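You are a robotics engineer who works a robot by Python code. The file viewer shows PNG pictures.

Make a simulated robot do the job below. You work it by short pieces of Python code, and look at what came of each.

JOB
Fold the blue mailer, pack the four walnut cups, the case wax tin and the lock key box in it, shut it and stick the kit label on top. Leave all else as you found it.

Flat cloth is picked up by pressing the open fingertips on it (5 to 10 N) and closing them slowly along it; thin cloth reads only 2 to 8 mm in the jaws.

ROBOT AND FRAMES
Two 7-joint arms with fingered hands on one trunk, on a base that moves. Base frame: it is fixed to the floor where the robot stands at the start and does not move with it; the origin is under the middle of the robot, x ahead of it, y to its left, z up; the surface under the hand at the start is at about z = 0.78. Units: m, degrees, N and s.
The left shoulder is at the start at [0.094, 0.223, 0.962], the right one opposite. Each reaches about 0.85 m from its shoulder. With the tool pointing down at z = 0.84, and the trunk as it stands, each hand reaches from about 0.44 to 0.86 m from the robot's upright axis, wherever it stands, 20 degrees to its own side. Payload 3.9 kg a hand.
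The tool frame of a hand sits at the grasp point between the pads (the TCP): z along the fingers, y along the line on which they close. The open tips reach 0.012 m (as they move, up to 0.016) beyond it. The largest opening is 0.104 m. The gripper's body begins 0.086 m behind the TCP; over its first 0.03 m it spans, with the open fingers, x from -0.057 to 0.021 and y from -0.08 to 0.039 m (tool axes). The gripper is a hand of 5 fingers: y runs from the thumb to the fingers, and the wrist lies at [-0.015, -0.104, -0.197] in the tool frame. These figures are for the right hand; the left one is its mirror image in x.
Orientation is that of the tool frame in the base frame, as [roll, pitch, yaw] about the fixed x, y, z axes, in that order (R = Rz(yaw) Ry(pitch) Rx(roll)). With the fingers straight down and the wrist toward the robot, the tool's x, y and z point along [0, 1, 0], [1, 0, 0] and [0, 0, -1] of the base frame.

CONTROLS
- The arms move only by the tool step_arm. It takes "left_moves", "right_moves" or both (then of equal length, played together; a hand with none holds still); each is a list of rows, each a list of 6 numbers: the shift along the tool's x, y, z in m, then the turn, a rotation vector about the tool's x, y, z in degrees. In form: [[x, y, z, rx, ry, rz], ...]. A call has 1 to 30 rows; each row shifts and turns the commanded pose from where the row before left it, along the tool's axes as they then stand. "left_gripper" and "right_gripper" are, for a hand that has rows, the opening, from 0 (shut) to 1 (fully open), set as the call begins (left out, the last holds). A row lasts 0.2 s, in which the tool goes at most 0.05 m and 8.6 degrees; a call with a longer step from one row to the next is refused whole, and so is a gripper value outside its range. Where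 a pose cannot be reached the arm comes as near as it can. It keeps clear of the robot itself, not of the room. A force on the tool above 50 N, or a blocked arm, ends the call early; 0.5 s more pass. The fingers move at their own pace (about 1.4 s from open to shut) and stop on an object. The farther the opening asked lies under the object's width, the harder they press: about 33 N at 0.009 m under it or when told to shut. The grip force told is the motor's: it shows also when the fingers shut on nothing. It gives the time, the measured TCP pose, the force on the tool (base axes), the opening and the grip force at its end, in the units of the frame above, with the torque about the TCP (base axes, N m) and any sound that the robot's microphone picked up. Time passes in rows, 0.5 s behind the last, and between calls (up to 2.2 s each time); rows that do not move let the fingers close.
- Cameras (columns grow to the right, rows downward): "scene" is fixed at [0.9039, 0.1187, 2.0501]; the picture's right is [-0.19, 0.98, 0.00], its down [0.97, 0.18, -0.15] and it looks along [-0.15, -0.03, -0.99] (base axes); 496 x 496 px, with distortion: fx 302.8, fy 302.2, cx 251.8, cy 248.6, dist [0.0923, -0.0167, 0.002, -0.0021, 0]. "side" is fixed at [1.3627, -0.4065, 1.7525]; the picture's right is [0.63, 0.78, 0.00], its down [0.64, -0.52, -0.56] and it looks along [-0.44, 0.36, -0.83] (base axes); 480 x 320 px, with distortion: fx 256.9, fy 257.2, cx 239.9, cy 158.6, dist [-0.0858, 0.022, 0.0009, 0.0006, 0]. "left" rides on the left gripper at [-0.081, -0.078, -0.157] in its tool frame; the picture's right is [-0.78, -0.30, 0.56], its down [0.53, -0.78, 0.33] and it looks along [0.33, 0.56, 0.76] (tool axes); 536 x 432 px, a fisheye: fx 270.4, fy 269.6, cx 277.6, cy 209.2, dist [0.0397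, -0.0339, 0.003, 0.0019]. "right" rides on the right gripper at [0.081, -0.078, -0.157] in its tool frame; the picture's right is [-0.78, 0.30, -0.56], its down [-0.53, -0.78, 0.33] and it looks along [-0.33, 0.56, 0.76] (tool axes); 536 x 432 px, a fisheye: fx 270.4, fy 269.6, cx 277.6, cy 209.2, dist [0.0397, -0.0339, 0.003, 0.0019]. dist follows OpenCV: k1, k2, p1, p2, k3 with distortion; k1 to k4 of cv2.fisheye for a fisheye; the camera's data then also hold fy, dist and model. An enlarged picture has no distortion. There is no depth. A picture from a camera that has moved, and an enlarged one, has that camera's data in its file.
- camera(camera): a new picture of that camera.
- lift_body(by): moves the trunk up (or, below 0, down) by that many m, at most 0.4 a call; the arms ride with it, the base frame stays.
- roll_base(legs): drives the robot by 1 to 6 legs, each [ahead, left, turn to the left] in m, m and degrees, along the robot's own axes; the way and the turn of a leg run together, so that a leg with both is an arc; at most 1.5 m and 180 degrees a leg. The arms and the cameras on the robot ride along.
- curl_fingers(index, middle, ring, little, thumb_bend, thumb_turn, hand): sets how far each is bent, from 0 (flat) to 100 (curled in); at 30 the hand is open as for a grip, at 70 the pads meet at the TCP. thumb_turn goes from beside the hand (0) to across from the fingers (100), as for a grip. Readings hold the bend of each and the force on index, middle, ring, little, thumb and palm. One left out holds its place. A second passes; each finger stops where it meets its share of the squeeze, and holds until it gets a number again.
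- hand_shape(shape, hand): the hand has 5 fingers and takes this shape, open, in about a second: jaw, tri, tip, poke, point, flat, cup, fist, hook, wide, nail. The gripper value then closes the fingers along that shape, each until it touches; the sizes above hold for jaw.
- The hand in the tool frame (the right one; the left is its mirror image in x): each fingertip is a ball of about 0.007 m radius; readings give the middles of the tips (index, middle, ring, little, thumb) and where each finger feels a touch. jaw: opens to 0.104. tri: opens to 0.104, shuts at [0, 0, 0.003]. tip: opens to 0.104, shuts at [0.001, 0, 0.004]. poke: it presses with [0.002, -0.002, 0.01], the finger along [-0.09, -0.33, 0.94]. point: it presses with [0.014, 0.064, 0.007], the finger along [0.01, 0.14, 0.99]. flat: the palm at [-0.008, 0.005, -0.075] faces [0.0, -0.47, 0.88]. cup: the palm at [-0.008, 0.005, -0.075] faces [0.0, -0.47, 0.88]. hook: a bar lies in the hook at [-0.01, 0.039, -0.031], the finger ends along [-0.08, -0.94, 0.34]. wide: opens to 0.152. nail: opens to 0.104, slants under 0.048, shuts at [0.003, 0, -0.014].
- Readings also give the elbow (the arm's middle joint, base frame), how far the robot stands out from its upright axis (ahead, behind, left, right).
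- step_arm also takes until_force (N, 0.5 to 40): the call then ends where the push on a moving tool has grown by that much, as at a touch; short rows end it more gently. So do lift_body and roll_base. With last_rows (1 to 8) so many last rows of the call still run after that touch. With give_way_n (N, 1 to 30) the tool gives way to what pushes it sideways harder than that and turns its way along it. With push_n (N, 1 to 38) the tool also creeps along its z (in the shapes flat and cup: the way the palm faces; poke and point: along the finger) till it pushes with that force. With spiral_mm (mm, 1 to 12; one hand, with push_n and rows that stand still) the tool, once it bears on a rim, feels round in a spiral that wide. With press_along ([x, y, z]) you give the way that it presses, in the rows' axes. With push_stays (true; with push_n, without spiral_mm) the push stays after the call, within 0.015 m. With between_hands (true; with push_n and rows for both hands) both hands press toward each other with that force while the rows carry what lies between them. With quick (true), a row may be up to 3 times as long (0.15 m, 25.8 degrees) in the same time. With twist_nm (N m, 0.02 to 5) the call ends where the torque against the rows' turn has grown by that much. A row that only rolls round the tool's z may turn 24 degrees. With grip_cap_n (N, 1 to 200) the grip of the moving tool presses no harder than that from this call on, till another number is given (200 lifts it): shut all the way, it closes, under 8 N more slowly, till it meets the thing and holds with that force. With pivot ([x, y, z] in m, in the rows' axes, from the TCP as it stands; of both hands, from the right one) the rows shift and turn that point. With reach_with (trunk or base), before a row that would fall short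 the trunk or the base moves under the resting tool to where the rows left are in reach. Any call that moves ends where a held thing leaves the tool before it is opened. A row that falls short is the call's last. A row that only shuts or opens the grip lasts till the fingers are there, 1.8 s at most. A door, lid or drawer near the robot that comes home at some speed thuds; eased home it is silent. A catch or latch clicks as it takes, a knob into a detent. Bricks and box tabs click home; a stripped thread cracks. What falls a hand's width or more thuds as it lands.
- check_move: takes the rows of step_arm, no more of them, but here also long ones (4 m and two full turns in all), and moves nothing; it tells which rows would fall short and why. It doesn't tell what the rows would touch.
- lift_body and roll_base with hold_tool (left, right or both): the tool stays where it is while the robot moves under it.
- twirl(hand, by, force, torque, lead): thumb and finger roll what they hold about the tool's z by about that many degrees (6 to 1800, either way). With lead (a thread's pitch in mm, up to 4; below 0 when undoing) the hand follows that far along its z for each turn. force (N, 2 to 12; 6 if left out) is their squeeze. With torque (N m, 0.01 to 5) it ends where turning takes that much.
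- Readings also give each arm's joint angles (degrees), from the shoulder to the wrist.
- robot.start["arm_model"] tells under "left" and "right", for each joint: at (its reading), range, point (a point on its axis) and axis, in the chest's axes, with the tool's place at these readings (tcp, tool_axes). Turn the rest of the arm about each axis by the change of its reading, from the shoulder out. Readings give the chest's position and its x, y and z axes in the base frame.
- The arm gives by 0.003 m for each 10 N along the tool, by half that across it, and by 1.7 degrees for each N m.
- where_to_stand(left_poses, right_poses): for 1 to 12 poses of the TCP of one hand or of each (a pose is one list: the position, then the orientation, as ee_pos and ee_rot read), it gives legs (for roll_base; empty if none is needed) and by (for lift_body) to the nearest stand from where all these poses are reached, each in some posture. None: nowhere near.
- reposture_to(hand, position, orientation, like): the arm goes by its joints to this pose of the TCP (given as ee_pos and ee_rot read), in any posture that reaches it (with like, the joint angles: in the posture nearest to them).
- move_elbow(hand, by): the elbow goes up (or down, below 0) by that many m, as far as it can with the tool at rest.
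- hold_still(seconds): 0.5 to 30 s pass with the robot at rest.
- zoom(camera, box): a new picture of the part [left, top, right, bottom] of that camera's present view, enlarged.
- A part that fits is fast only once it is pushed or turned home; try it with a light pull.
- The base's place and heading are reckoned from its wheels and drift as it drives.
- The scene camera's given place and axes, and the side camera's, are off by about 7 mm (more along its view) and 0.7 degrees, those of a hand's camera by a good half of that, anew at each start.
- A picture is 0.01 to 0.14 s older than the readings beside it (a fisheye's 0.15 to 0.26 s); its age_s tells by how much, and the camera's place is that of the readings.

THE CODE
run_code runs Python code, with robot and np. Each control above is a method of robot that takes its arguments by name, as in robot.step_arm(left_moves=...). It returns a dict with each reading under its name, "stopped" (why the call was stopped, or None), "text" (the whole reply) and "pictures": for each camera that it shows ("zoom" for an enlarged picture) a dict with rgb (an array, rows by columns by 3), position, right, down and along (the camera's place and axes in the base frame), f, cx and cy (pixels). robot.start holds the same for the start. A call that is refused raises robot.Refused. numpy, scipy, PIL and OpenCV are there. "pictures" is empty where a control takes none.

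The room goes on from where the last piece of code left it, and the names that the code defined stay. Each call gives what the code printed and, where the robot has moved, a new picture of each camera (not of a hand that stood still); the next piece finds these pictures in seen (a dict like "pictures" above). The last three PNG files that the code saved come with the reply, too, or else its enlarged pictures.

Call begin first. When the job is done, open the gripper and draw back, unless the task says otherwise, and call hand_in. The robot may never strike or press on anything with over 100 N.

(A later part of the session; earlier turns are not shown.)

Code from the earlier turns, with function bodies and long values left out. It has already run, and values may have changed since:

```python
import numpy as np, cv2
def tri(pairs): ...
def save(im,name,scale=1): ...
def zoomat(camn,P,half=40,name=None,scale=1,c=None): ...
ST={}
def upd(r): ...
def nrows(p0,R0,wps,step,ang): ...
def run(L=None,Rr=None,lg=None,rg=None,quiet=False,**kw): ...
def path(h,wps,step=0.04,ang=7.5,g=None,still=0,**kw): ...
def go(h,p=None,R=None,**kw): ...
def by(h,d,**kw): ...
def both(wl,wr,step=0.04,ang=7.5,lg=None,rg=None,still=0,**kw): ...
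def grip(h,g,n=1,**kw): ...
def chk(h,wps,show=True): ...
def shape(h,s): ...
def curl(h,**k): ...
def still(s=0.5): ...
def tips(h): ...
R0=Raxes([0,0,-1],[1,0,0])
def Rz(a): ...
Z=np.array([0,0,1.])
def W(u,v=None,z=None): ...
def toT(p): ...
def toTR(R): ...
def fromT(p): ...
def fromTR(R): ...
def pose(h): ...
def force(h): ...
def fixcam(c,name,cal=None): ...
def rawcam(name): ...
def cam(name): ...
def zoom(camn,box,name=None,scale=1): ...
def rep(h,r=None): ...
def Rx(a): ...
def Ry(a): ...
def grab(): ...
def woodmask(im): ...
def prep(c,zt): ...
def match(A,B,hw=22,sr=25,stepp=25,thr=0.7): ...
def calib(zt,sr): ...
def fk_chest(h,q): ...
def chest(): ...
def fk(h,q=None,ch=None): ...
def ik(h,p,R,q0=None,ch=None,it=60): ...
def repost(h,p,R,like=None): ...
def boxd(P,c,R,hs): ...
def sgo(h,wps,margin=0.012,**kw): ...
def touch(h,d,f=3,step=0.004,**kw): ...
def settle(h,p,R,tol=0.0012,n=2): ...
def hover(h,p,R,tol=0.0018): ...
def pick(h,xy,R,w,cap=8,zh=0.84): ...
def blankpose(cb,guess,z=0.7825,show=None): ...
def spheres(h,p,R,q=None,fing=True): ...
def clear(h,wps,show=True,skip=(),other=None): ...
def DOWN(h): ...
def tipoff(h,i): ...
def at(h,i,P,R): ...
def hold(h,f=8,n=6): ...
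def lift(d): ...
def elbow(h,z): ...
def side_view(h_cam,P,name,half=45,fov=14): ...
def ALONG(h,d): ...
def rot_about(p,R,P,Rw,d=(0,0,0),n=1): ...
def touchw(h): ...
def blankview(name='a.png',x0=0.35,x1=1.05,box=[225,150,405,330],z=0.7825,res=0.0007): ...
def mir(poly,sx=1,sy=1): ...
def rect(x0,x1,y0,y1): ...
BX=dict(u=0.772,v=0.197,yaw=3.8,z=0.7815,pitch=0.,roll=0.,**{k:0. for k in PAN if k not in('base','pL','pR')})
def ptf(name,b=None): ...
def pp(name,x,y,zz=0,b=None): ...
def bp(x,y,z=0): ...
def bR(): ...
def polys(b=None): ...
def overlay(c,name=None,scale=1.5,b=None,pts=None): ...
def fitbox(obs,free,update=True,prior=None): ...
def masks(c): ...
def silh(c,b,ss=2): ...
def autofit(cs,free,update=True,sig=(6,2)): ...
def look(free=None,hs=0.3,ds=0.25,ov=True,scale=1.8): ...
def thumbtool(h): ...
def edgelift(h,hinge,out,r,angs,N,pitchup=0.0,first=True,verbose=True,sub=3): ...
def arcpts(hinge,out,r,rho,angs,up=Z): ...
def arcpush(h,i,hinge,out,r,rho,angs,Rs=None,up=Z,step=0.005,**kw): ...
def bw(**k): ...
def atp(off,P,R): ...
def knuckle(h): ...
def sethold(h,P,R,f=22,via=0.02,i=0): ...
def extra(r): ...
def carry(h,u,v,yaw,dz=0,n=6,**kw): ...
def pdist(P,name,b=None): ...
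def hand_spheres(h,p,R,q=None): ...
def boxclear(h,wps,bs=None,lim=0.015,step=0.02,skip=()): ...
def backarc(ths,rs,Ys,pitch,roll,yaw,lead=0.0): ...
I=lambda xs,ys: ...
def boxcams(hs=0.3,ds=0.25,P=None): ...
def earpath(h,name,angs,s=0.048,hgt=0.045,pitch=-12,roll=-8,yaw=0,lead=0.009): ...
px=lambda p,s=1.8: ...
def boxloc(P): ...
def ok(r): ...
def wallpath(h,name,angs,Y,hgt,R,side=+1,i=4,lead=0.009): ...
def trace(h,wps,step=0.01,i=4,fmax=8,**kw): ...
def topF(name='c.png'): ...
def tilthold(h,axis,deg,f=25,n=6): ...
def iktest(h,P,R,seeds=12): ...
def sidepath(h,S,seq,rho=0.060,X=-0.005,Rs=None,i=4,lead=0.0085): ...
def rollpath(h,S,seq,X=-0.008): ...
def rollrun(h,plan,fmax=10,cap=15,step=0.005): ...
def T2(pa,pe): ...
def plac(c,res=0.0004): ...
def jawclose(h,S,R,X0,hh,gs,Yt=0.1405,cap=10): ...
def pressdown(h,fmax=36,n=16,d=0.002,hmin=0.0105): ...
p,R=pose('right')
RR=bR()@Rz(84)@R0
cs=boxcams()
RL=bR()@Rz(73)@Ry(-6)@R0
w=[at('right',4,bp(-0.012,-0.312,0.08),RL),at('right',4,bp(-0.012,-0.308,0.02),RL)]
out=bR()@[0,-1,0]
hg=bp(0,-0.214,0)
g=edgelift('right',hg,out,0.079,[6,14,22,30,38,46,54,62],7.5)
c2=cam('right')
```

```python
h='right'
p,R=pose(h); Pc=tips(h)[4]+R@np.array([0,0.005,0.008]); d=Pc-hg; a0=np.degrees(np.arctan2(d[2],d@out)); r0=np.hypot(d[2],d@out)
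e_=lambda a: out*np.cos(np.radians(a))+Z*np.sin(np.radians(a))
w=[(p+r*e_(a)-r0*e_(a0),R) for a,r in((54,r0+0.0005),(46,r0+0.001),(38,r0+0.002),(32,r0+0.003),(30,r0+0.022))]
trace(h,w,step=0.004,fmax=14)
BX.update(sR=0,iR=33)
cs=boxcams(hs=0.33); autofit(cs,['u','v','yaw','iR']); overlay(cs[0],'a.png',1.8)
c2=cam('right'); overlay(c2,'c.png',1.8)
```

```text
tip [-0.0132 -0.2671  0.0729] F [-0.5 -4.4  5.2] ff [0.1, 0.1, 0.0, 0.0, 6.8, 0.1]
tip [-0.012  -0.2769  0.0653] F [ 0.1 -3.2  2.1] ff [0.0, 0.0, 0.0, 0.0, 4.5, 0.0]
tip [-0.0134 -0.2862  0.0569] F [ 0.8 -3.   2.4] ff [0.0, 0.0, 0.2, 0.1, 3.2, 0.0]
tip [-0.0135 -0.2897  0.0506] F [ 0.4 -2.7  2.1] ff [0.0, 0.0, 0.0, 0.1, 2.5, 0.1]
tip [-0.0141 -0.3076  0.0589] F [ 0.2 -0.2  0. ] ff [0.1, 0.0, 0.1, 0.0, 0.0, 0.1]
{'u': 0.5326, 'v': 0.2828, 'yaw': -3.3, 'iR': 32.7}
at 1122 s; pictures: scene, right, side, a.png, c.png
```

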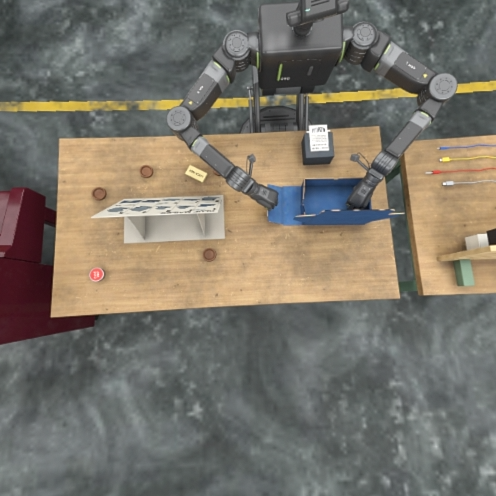

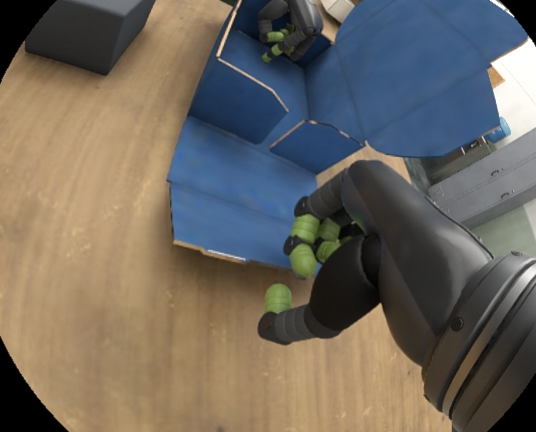

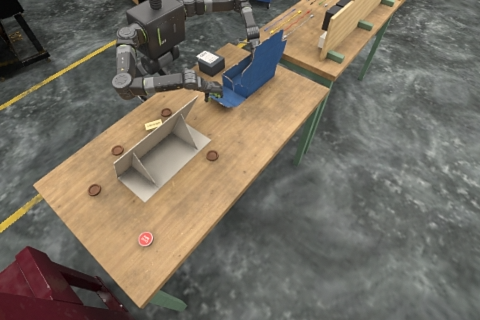

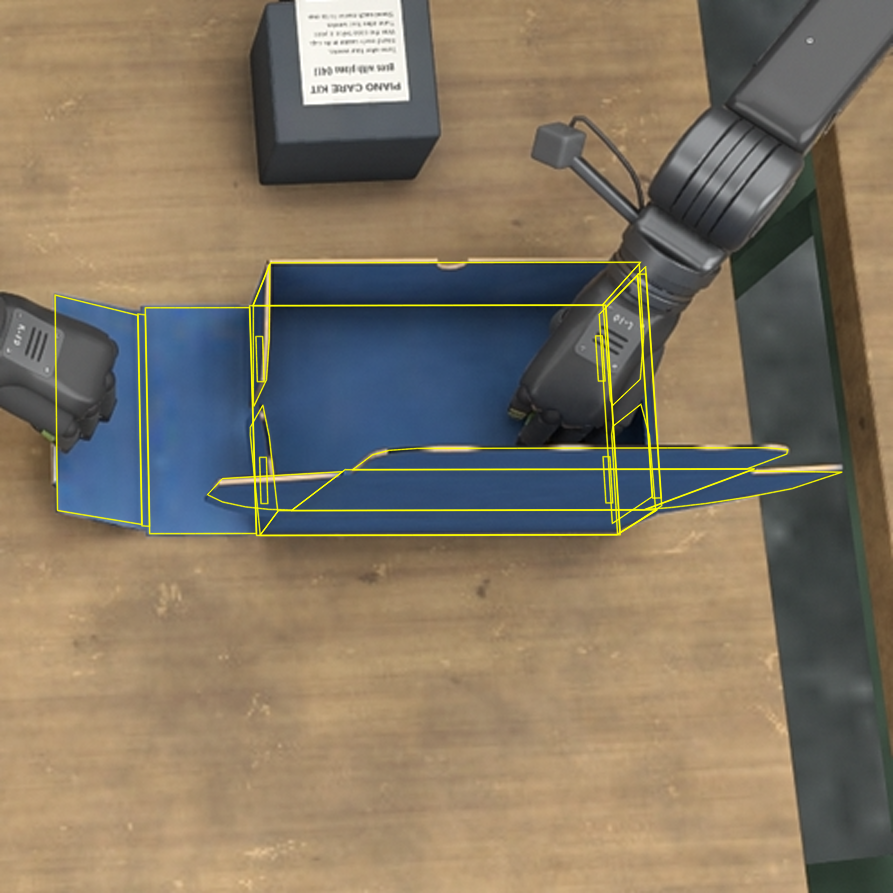

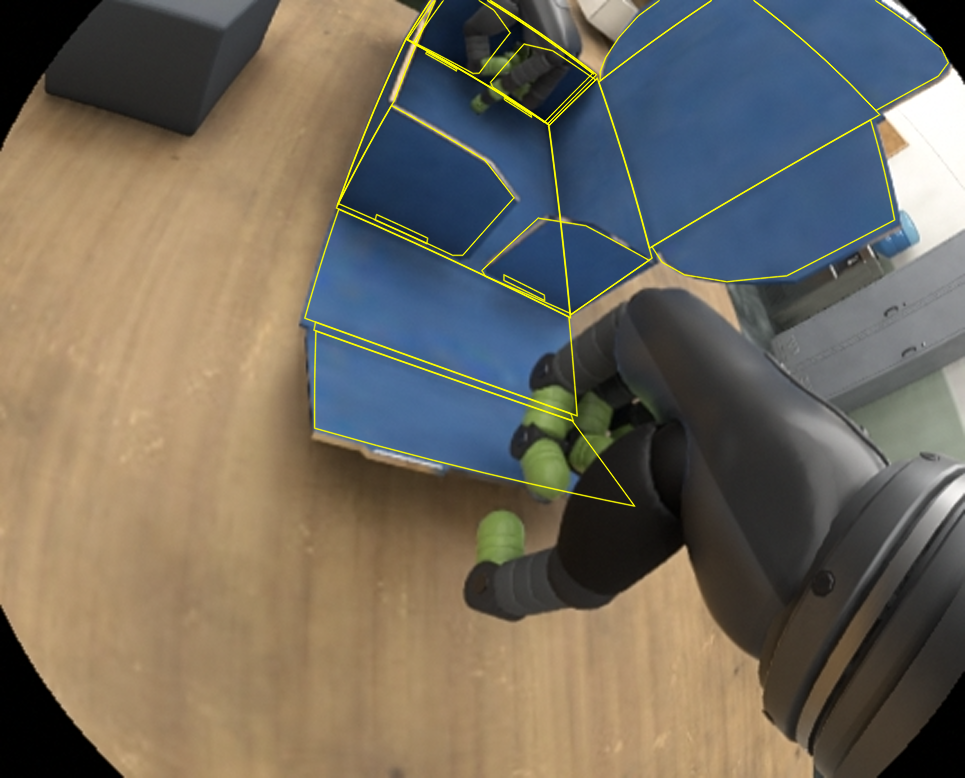

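```python
BX['v']-=0.002
seq=[(0,33),(0,42),(8,50),(20,53),(35,54),(50,54),(65,55),(78,57),(87,62),(90,68),(90,78),(90,88),(90,97),(90,105)]
Rs=[bR()@Rz(73+min(k,8)*2)@Ry(-6 if k<9 else (-4,0,4,8,12)[k-9])@R0 for k in range(len(seq))]
w,bs=sidepath('right','R',seq,Rs=Rs,rho=0.058)
pre=[at('right',4,pp('iR',-0.005,-0.312,-0.012),RL),at('right',4,pp('iR',-0.005,-0.285,-0.011),RL)]
m=clear('right',pre+w); boxclear('right',pre+w,[BX]*2+bs); assert m>0.015
ok(path('right',pre,step=0.01,quiet=True))
good=trace('right',w,step=0.008,fmax=6)
if good:
    BX.update(sR=90,iR=105); still(8); print(force('right')@bR(),ST['right_finger forces'])
c2=cam('right'); overlay(c2,'c.png',1.8); c3=cam('left'); overlay(c3,'b.png',1.8)
```

```text
right clear {'placard': (0.046, 'wrist'), 'arm': (0.038, 'palm-palm')} ik err 0.000 0.0 [100.  -4. -86.  49. 101. -72. -35.]
right box {'iR:tip': (-0.009, 5), 'iR:thumb': (0.001, 15), 'iR:f0': (0.0, 7), 'iR:f3': (0.006, 6), 'iR:f2': (0.003, 7), 'iR:f1': (0.005, 7)}
tip [-0.0052 -0.2706  0.0268] F [ 0.8  1.1 -0.2] ff [0.0, 0.0, 0.0, 0.0, 0.5, 0.0]
tip [-0.0037 -0.2655  0.0345] F [ 0.4 -0.8  0.5] ff [0.1, 0.1, 0.1, 0.0, 1.0, 0.0]
tip [-0.0064 -0.2543  0.0573] F [ 0.6 -0.1 -0.7] ff [0.1, 0.1, 0.0, 0.1, 0.9, 0.0]
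tip [-0.0048 -0.2352  0.0848] F [ 0.1 -0.6  0.1] ff [0.1, 0.0, 0.0, 0.1, 1.2, 0.0]
tip [-0.0052 -0.2085  0.1076] F [ 0.7 -1.6 -0.7] ff [0.2, 0.0, 0.0, 0.0, 1.4, 0.0]
   STOPPED: stopped in row 5 (right hand): the held thing left the tool; the commanded pose is now the measured one
tip [-0.0035 -0.1783  0.1233] F [ 0.1 -0.8  0.3] ff [0.0, 0.1, 0.0, 0.0, 0.9, 0.0]
HALT
at 1131 s; pictures: scene, right, side, c.png, b.png
```

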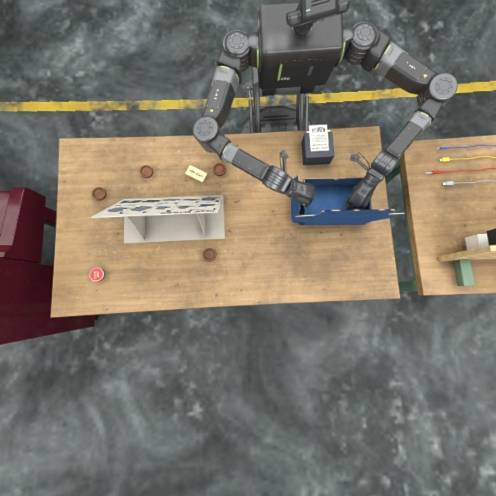

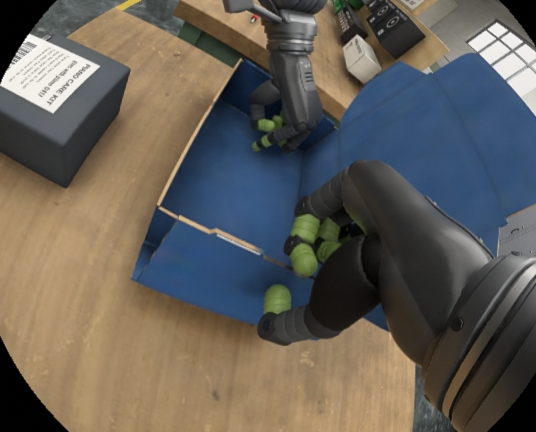

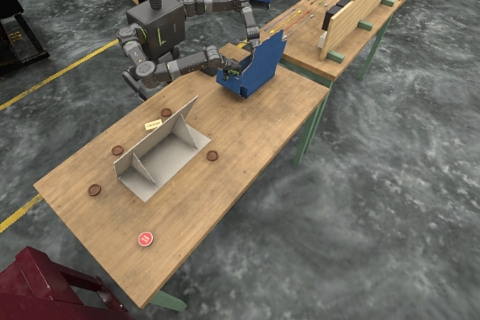

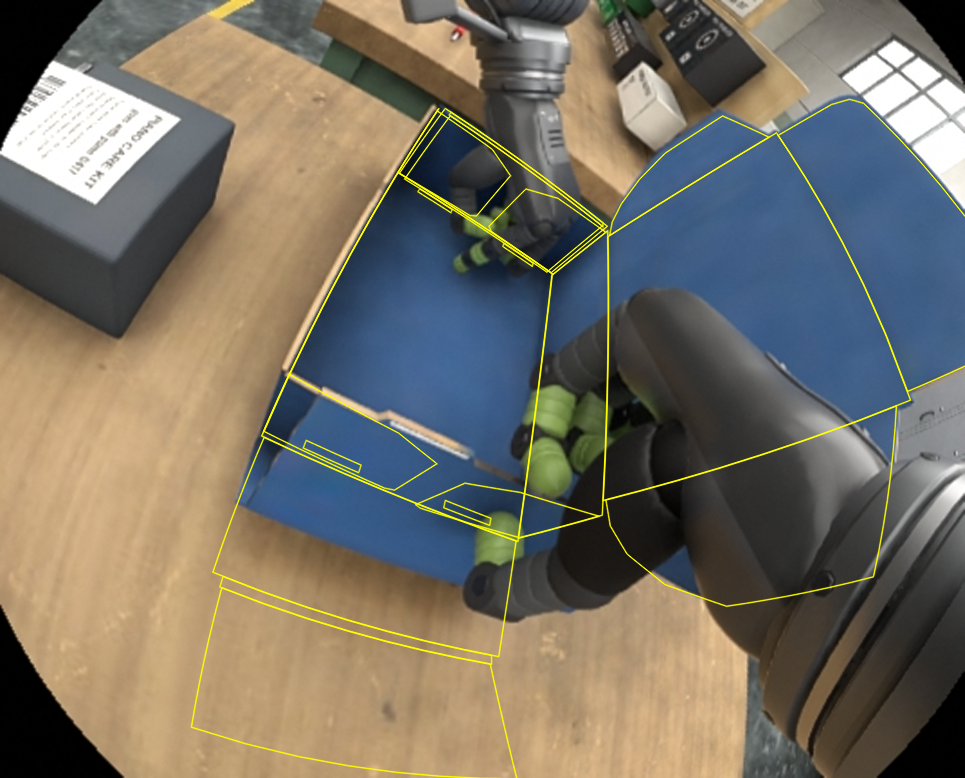

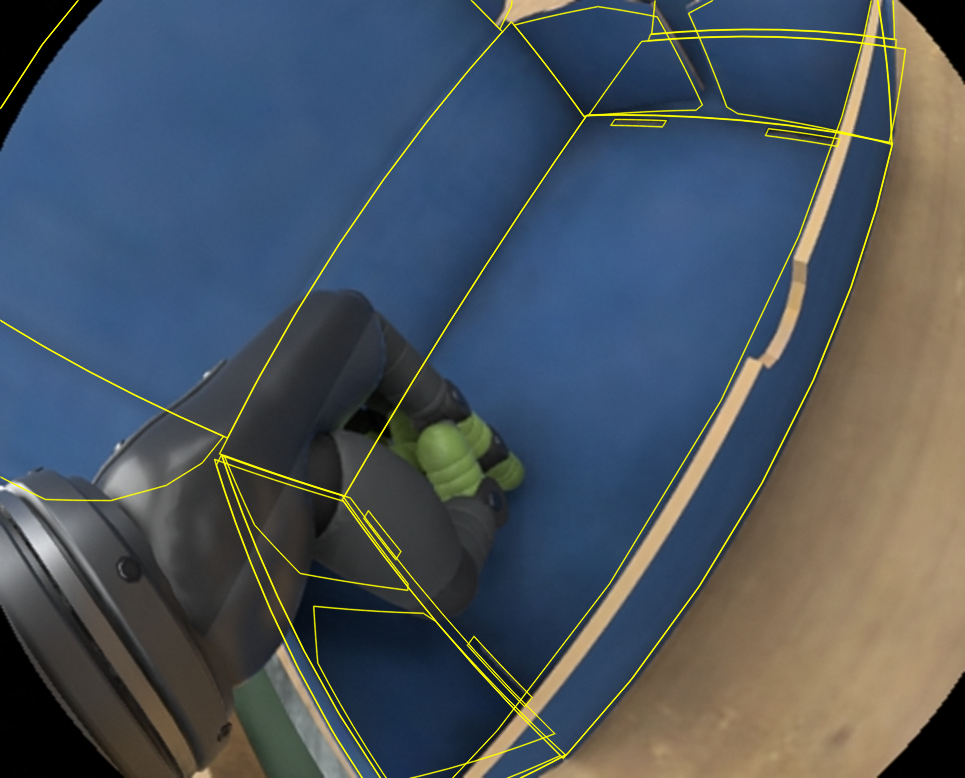

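```python
seq2=seq[6:]; Rs2=[bR()@Rz(85+min(k,2)*2)@Ry((-6,-6,-6,-4,-2,2,5,8)[k])@R0 for k in range(len(seq2))]
w,bs=sidepath('right','R',seq2,Rs=Rs2,rho=0.058)
good=trace('right',w,step=0.008,fmax=6)
if good:
    BX.update(sR=90,iR=105); still(8); print(force('right')@bR(),ST['right_finger forces'])
c2=cam('right'); overlay(c2,'c.png',1.8); c3=cam('left'); overlay(c3,'b.png',1.8)
```

```text
tip [-0.0063 -0.1442  0.1334] F [ 0.  -1.7  0. ] ff [0.0, 0.0, 0.0, 0.0, 1.2, 0.0]
tip [-0.0047 -0.1134  0.1269] F [-0.4 -2.3  1.3] ff [0.1, 0.0, 0.1, 0.0, 1.5, 0.1]
tip [-0.0059 -0.0882  0.1206] F [-0.4 -1.   1.3] ff [0.0, 0.1, 0.0, 0.0, 1.6, 0.0]
tip [-0.0048 -0.0803  0.1121] F [ 0.5 -1.5  1.3] ff [0.0, 0.1, 0.1, 0.0, 1.5, 0.1]
tip [-0.0062 -0.0742  0.1035] F [ 0.  -0.4  2.6] ff [0.0, 0.0, 0.0, 0.0, 1.6, 0.0]
tip [-0.005  -0.0707  0.0929] F [-0.6 -0.7  1.9] ff [0.0, 0.0, 0.0, 0.1, 1.9, 0.0]
tip [-0.0014 -0.0687  0.0839] F [-0.3  0.2  2.3] ff [0.1, 0.0, 0.1, 0.1, 2.0, 0.0]
tip [-0.0055 -0.0669  0.0735] F [ 0.1 -1.5  2.8] ff [0.1, 0.0, 0.0, 0.0, 2.2, 0.0]
[0.9264 0.6495 1.3   ] [0.0, 0.1, 0.0, 0.0, 1.5, 0.0]
at 1147 s; pictures: scene, right, side, c.png, b.png
```

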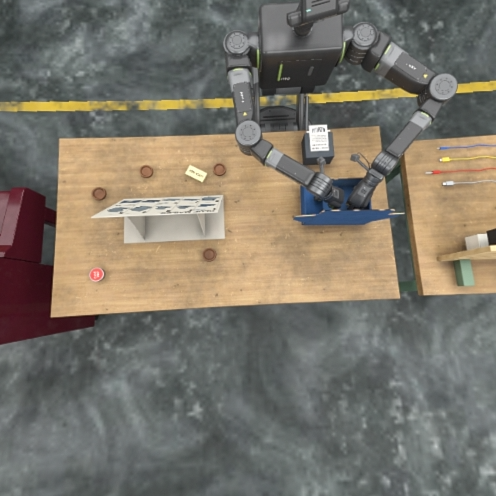

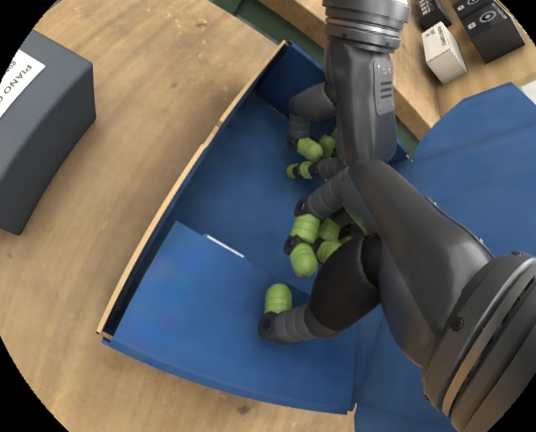

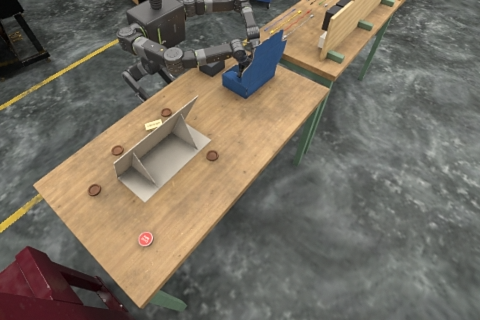

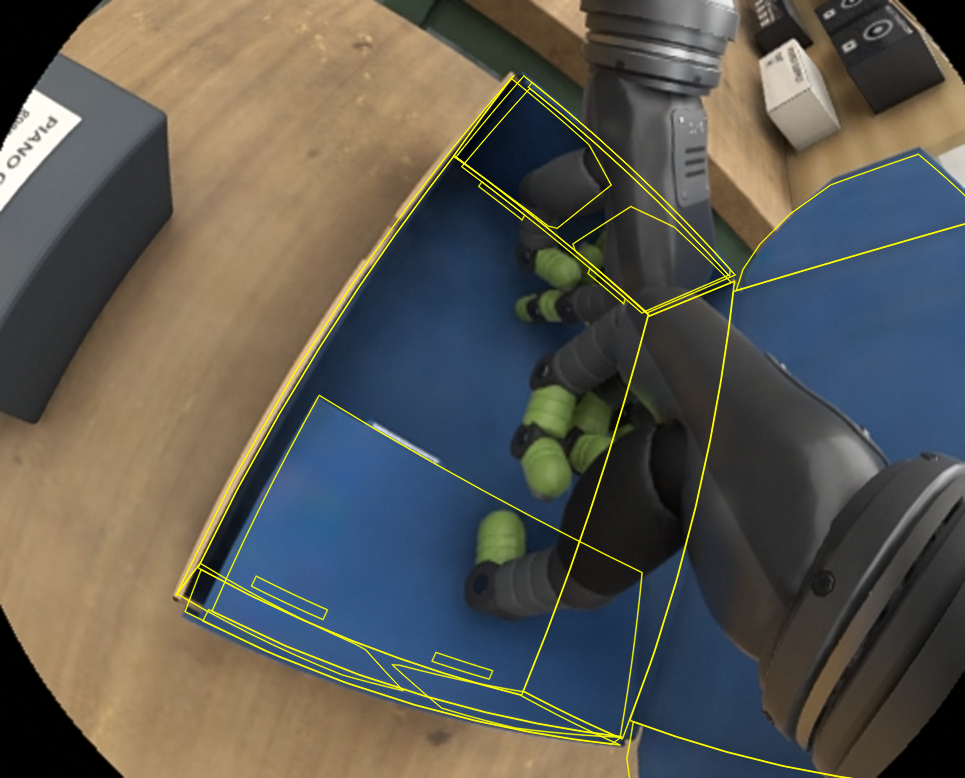

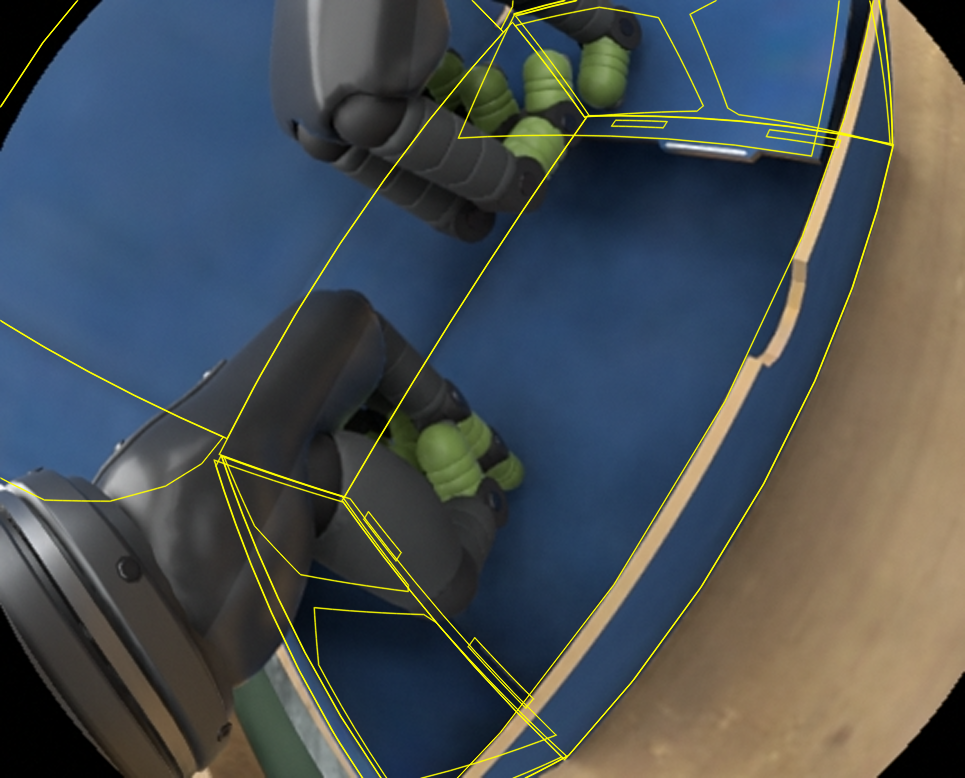

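```python
seq=[(89,95),(86,85),(80,78),(72,72),(65,62)]
Rs=[bR()@Rz(89)@Ry(a)@R0 for a in(6,3,0,-3,-6)]
w,bs=sidepath('right','R',seq,Rs=Rs,rho=0.055)
trace('right',w,step=0.008,fmax=7)
BX.update(sR=68,iR=76)
RJ=bR()@Rz(90)@Ry(-10)@R0
ok(by('right',bR()@[0,-0.02,0.03],quiet=True))
ok(sgo('right',[(bp(-0.011,-0.17,0.165),RJ)],quiet=True))
shape('right','jaw'); grip('right',0.7,quiet=True,grip_cap_n=20)
seq=[(60,65,0.052,-10,None,0.7),(68,76,0.052,-10,None,0.7),(78,80,0.052,-10,None,0.7),(87,84,0.053,-10,None,0.68),(90,94,0.054,-10,None,0.66),(90,104,0.055,-10,0.147,0),(90,114,0.055,-9,0.142,0),(90,124,0.055,-7,0.1405,0),(90,132,0.055,-5,0.1395,0),(90,139,0.055,-4,0.1395,0),(90,146,0.055,-4,0.1395,0),(90,153,0.055,-3,0.1395,0)]
plan=rollpath('right','R',seq)
m=clear('right',[(p,R) for p,R,g,b in plan]); assert m>0.012
good=rollrun('right',plan,cap=16,fmax=10)
b2=zoomat('left',bp(0,-0.11,0.03),90,'c.png',1.6); a2=zoomat('right',bp(-0.08,-0.128,0.078),45,'a.png',1.6)
```

```text
tip [-0.0042 -0.0753  0.0865] F [ 0.2 -0.2  1.1] ff [0.1, 0.1, 0.1, 0.0, 0.8, 0.0]
tip [-0.0049 -0.0819  0.0991] F [0.3 0.1 0.3] ff [0.1, 0.1, 0.1, 0.1, 0.6, 0.0]
tip [-0.0047 -0.0959  0.111 ] F [ 0.3 -0.4  1. ] ff [0.0, 0.0, 0.0, 0.0, 0.4, 0.0]
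tip [-0.0055 -0.1172  0.1186] F [0.6 0.9 0.2] ff [0.1, 0.0, 0.0, 0.0, 0.1, 0.0]
tip [-0.005  -0.1389  0.1242] F [ 0.1 -0.4  0.5] ff [0.0, 0.0, 0.0, 0.1, 0.0, 0.0]
right clear {} ik err 0.000 0.0 [ 98.  28. -70.  76. 113. -71. -40.]
right clear {} ik err 0.000 0.0 [ 90.  18. -78.  71. 103. -63. -40.]
g 0.70 w 0.0717 idx [-0.0129 -0.1489  0.1225] th [-0.0057 -0.2362  0.1071] F [ 0.4 -0.8  0.1] ff [0.0, 0.0, 0.0, 0.0, 0.1, 0.0]
g 0.70 w 0.0717 idx [-0.0138 -0.1228  0.116 ] th [-0.0076 -0.21    0.0996] F [-0.5 -0.3  0.8] ff [0.6, 0.0, 0.1, 0.1, 0.0, 0.1]
g 0.70 w 0.0717 idx [-0.0158 -0.0999  0.1106] th [-0.0094 -0.1872  0.095 ] F [0.1 0.1 1.4] ff [0.6, 0.0, 0.1, 0.0, 0.0, 0.1]
g 0.68 w 0.0700 idx [-0.014  -0.0842  0.0994] th [-0.0079 -0.1688  0.0856] F [-1.2 -0.6  1.5] ff [0.0, 0.8, 0.0, 0.0, 0.0, 0.0]
g 0.66 w 0.0682 idx [-0.0155 -0.0738  0.0858] th [-0.0099 -0.1575  0.0714] F [0.1 0.3 1.5] ff [0.1, 1.1, 0.0, 0.1, 0.0, 0.0]
g 0.58 w 0.0628 idx [-0.0147 -0.0714  0.0761] th [-0.0087 -0.1487  0.0649] F [-0.6 -0.3  1.6] ff [0.0, 1.0, 0.0, 0.1, 0.1, 0.1]
g 0.52 w 0.0556 idx [-0.0139 -0.0727  0.0684] th [-0.0071 -0.1444  0.058 ] F [ 0.4 -0.3  1.4] ff [0.1, 1.4, 0.0, 0.0, 0.0, 0.0]
g 0.47 w 0.0456 idx [-0.0141 -0.0819  0.0583] th [-0.0079 -0.1416  0.0513] F [-0.5 -2.1  3. ] ff [1.0, 0.8, 0.2, 0.1, 4.5, 0.0]
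g 0.43 w 0.0460 idx [-0.0147 -0.0812  0.05  ] th [-0.0091 -0.1414  0.0451] F [-0.5 -2.1  2.4] ff [1.2, 0.2, 0.6, 0.0, 2.5, 0.1]
g 0.39 w 0.0354 idx [-0.013  -0.0931  0.0437] th [-0.0067 -0.1421  0.0415] F [-1.5 -5.1  5.4] ff [1.7, 0.0, 0.1, 0.0, 6.2, 0.1]
g 0.34 w 0.0361 idx [-0.013  -0.0917  0.0395] th [-0.0069 -0.1413  0.0371] F [-0.1 -5.1  5.4] ff [1.3, 0.2, 0.1, 0.0, 7.7, 0.0]
g 0.29 w 0.0304 idx [-0.0142 -0.1     0.0371] th [-0.0071 -0.1415  0.0352] F [ 1.4 -8.   6.6] ff [1.4, 0.0, 0.0, 0.1, 8.7, 0.0]
HALT
at 1172 s; pictures: scene, right, side, c.png, a.png
```

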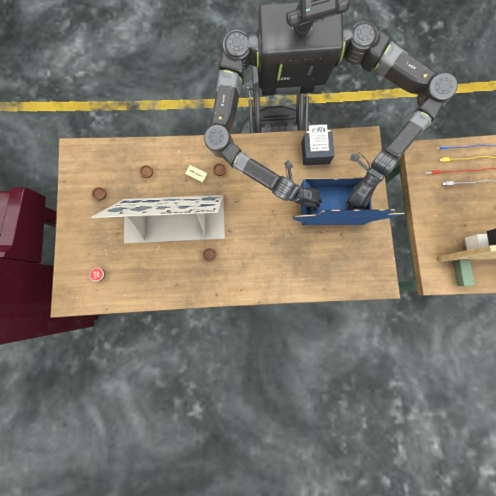

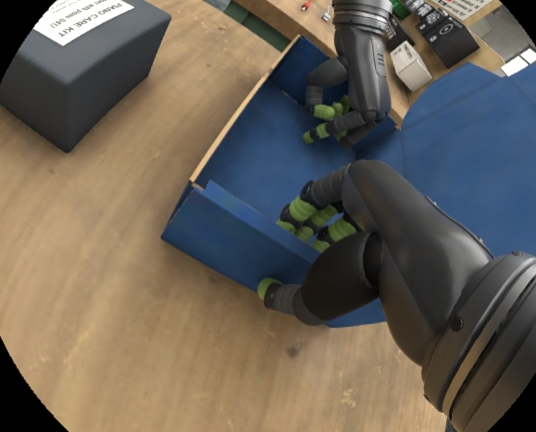

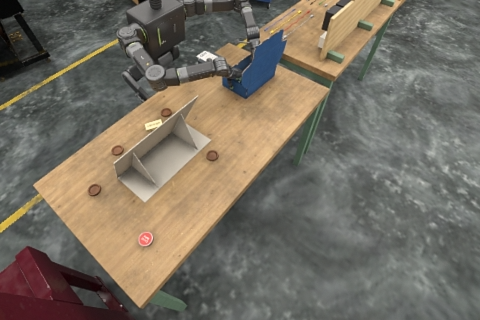

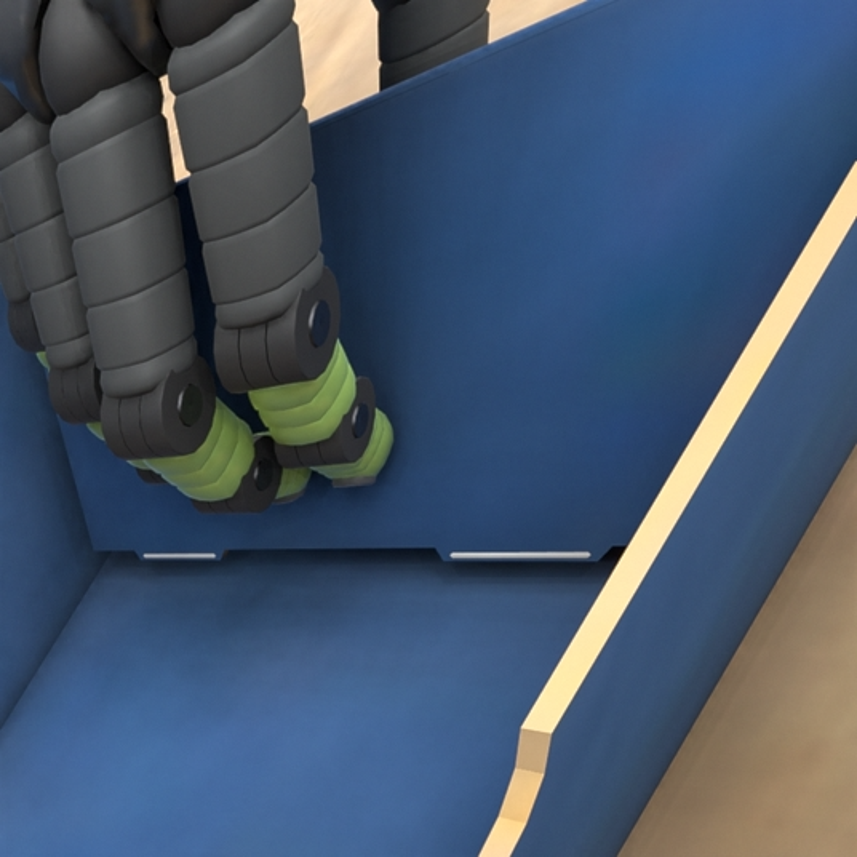

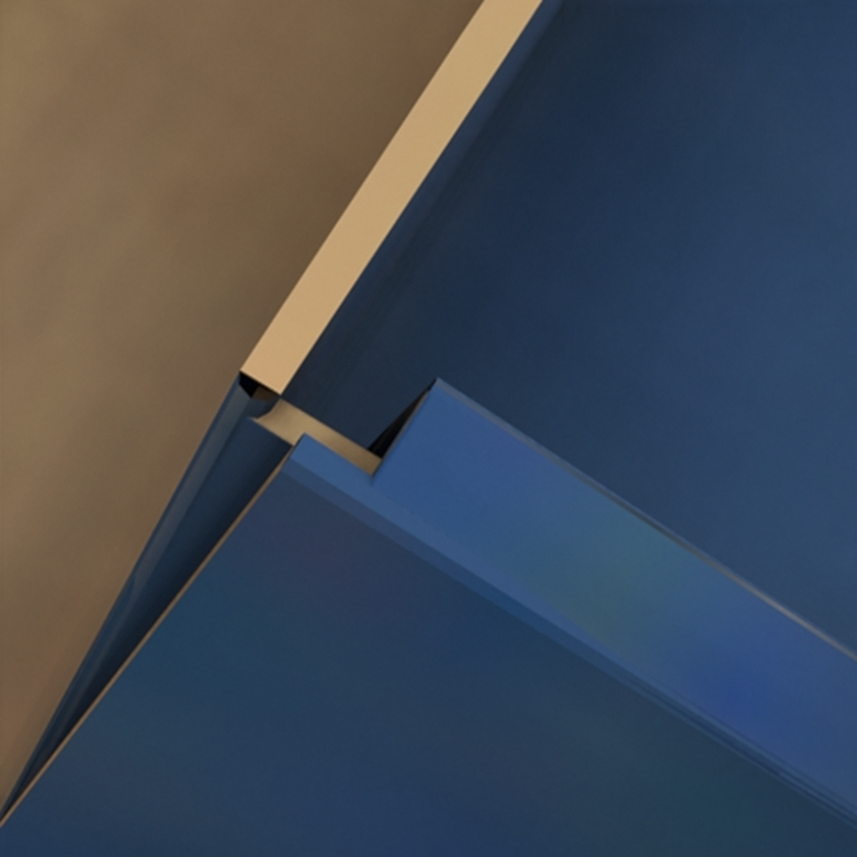

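```python
import inspect
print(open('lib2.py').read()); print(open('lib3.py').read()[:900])
rep('left'); rep('right'); print(boxloc(tips('right')), ST['right_bend'])
cs=look()
save(cam('right'),'c.png',1.5)
```

```text
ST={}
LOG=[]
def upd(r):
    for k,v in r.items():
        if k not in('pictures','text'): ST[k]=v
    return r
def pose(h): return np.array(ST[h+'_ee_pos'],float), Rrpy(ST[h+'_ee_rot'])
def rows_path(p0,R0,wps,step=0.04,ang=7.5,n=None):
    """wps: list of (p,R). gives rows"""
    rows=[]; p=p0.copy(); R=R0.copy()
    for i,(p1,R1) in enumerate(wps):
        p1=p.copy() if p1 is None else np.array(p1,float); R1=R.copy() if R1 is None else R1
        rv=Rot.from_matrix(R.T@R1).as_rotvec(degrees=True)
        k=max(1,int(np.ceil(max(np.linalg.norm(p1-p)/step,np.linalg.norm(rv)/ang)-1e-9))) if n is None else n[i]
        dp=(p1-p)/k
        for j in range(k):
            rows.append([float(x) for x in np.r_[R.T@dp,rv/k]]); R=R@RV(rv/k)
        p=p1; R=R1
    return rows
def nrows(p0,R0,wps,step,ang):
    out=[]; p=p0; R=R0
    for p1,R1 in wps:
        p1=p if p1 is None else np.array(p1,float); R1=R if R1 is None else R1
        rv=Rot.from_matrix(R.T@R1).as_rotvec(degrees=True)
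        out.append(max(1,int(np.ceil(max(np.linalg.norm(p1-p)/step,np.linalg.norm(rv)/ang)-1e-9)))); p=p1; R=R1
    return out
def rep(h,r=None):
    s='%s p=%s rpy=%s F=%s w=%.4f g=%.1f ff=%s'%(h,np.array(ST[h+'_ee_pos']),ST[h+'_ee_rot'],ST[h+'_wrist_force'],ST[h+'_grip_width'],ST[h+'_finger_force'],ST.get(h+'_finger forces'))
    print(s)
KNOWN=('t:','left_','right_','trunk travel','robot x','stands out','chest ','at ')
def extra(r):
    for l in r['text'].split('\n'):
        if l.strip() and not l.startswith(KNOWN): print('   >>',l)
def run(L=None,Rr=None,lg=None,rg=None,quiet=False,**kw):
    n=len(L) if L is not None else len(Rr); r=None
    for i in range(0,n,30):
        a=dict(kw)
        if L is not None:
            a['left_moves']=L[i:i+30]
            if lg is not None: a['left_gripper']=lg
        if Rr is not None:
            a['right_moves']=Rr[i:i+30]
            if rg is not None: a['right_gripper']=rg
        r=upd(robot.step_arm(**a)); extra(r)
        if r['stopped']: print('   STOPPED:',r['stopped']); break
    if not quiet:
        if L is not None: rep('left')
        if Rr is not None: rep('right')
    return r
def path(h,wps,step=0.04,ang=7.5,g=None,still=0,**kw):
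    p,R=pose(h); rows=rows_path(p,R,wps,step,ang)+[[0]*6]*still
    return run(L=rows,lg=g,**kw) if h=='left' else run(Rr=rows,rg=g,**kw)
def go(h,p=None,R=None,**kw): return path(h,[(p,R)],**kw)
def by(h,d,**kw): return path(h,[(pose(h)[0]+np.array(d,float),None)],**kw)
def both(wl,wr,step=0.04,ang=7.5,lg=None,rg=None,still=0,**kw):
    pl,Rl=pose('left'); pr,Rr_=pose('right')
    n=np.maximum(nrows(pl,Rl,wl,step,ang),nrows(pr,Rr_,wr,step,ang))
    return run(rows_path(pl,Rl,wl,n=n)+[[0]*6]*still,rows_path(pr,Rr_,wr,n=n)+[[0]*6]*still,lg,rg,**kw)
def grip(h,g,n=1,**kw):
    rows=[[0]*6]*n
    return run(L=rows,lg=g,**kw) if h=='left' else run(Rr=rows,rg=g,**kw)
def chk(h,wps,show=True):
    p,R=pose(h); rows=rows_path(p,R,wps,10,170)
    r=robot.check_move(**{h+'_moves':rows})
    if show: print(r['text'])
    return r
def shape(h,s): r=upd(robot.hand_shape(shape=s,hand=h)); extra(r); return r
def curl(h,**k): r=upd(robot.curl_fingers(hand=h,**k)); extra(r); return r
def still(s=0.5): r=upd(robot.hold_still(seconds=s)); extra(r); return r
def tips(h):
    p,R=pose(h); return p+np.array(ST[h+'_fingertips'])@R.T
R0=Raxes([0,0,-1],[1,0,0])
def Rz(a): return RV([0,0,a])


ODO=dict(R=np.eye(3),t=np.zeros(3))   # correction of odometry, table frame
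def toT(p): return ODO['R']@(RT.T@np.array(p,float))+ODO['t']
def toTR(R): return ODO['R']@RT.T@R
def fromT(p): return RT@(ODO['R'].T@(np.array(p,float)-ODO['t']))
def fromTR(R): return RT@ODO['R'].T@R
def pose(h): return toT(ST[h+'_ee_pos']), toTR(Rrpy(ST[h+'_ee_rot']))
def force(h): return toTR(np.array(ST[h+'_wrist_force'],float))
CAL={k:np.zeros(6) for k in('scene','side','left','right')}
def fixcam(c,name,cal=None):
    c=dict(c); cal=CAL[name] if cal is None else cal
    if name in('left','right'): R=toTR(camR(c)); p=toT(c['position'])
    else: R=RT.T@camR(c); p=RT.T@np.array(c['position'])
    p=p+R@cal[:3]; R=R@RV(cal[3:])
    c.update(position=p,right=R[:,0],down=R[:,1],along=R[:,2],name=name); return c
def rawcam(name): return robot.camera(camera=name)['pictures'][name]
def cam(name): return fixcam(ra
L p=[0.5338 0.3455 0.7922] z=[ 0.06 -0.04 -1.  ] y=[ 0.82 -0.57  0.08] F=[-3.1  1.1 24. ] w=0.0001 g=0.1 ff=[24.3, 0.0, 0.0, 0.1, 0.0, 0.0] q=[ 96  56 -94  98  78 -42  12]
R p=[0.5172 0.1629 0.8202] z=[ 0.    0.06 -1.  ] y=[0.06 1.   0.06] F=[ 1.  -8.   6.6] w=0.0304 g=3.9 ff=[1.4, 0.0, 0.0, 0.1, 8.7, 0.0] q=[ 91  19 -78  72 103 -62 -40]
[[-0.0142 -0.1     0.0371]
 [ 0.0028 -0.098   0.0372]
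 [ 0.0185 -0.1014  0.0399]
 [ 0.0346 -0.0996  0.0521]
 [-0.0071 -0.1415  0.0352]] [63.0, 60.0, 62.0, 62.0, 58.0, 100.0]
at 1172 s; pictures: a.png, b.png, c.png
```

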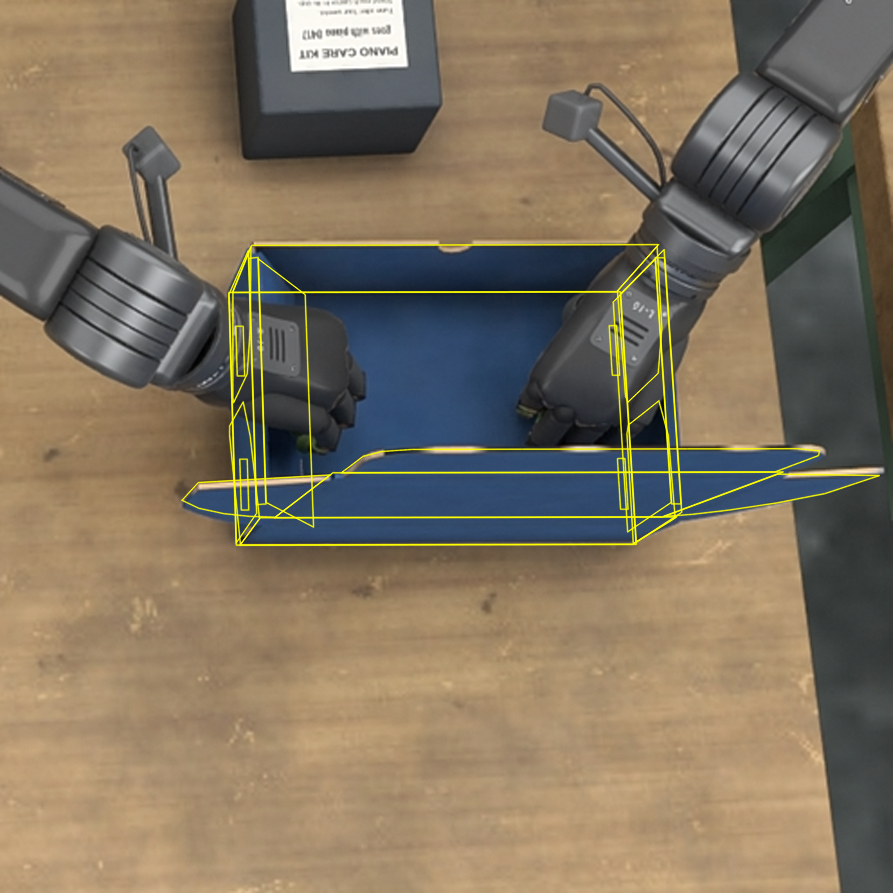

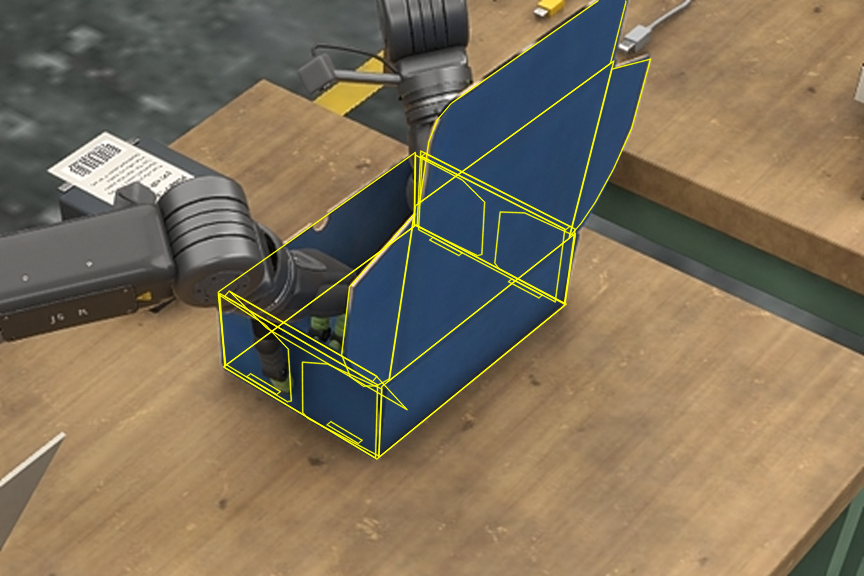

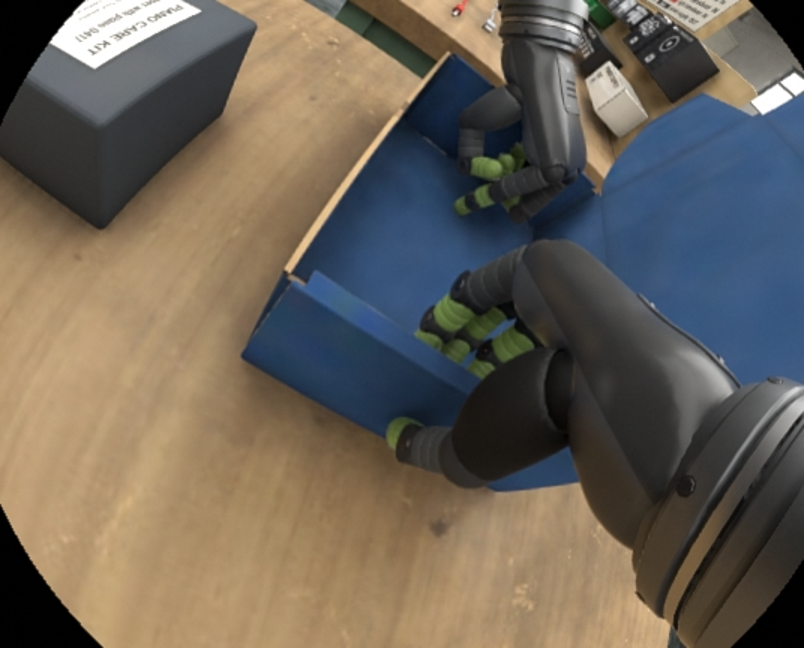

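```python
h='right'
print(boxloc(pose(h)[0]))
Rq=bR()@Rz(90)@R0
jawclose(h,'R',Rq,-0.008,0.039,[0.27,0.22,0.17,0.13],Yt=0.1425,cap=10)
```

```text
[-0.0084 -0.1186  0.0387]
g 0.27 w 0.0276 idx [-0.014  -0.1011  0.0309] th [-0.0079 -0.1405  0.0302] F [ 0.2 -4.9  0.8] ff [1.3, 0.0, 0.3, 0.0, 6.8, 0.1]
g 0.22 w 0.0213 idx [-0.0147 -0.1041  0.0364] th [-0.0084 -0.1439  0.037 ] F [ 1.8 -0.6  0. ] ff [0.9, 0.3, 0.1, 0.1, 1.8, 0.0]
g 0.17 w 0.0172 idx [-0.0122 -0.1141  0.0354] th [-0.0066 -0.1418  0.0362] F [-1.5 -3.1 -0.1] ff [1.7, 0.2, 0.0, 0.0, 4.9, 0.0]
g 0.13 w 0.0123 idx [-0.0145 -0.1159  0.0365] th [-0.0075 -0.1417  0.0364] F [-0.5 -1.3  0.2] ff [1.6, 0.1, 0.1, 0.0, 4.1, 0.0]
at 1177 s; pictures: scene, right, side
```

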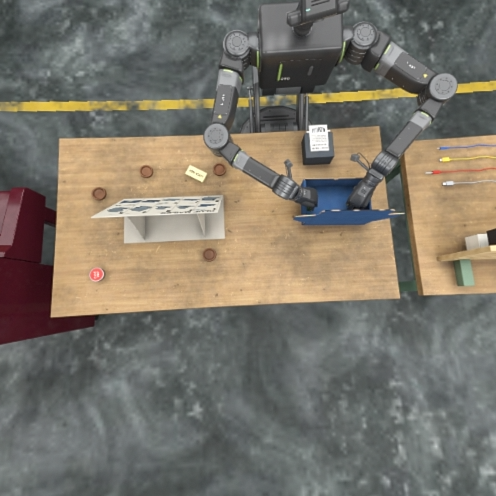

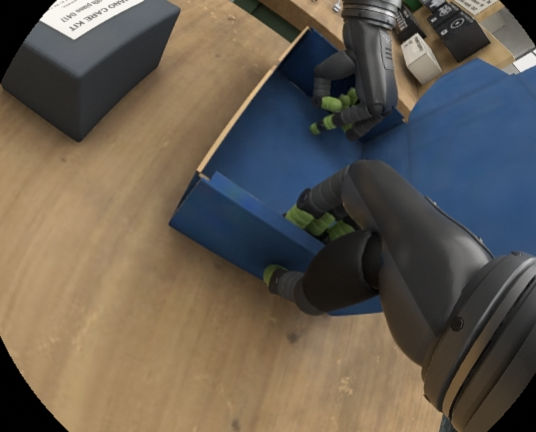

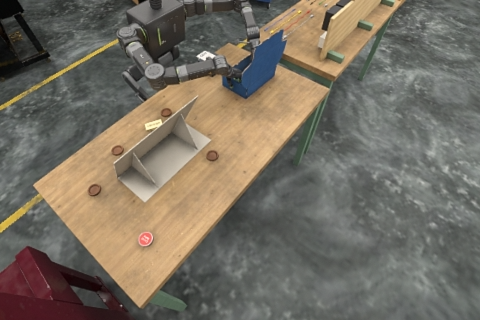

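```python
BX['iR']=176
RT_=bR()@Ry(-40)@Rz(90)@R0
w=[(bp(0.027,-0.1295,0.04),RT_)]
clear(h,w); boxclear(h,w,skip=('sR','iR','eFR','eBR')); chk(h,w)
```

```text
right clear {} ik err 0.000 0.0 [ 91.  28. -88.  97.  54. -42. -18.]
right box {}
every row is in reach
right fingertips at the last pose, as now bent (base frame): [[0.497, 0.286, 0.815], [0.509, 0.289, 0.827], [0.519, 0.294, 0.839], [0.525, 0.289, 0.859], [0.507, 0.258, 0.82]]
at 1177 s; pictures: scene, side
```

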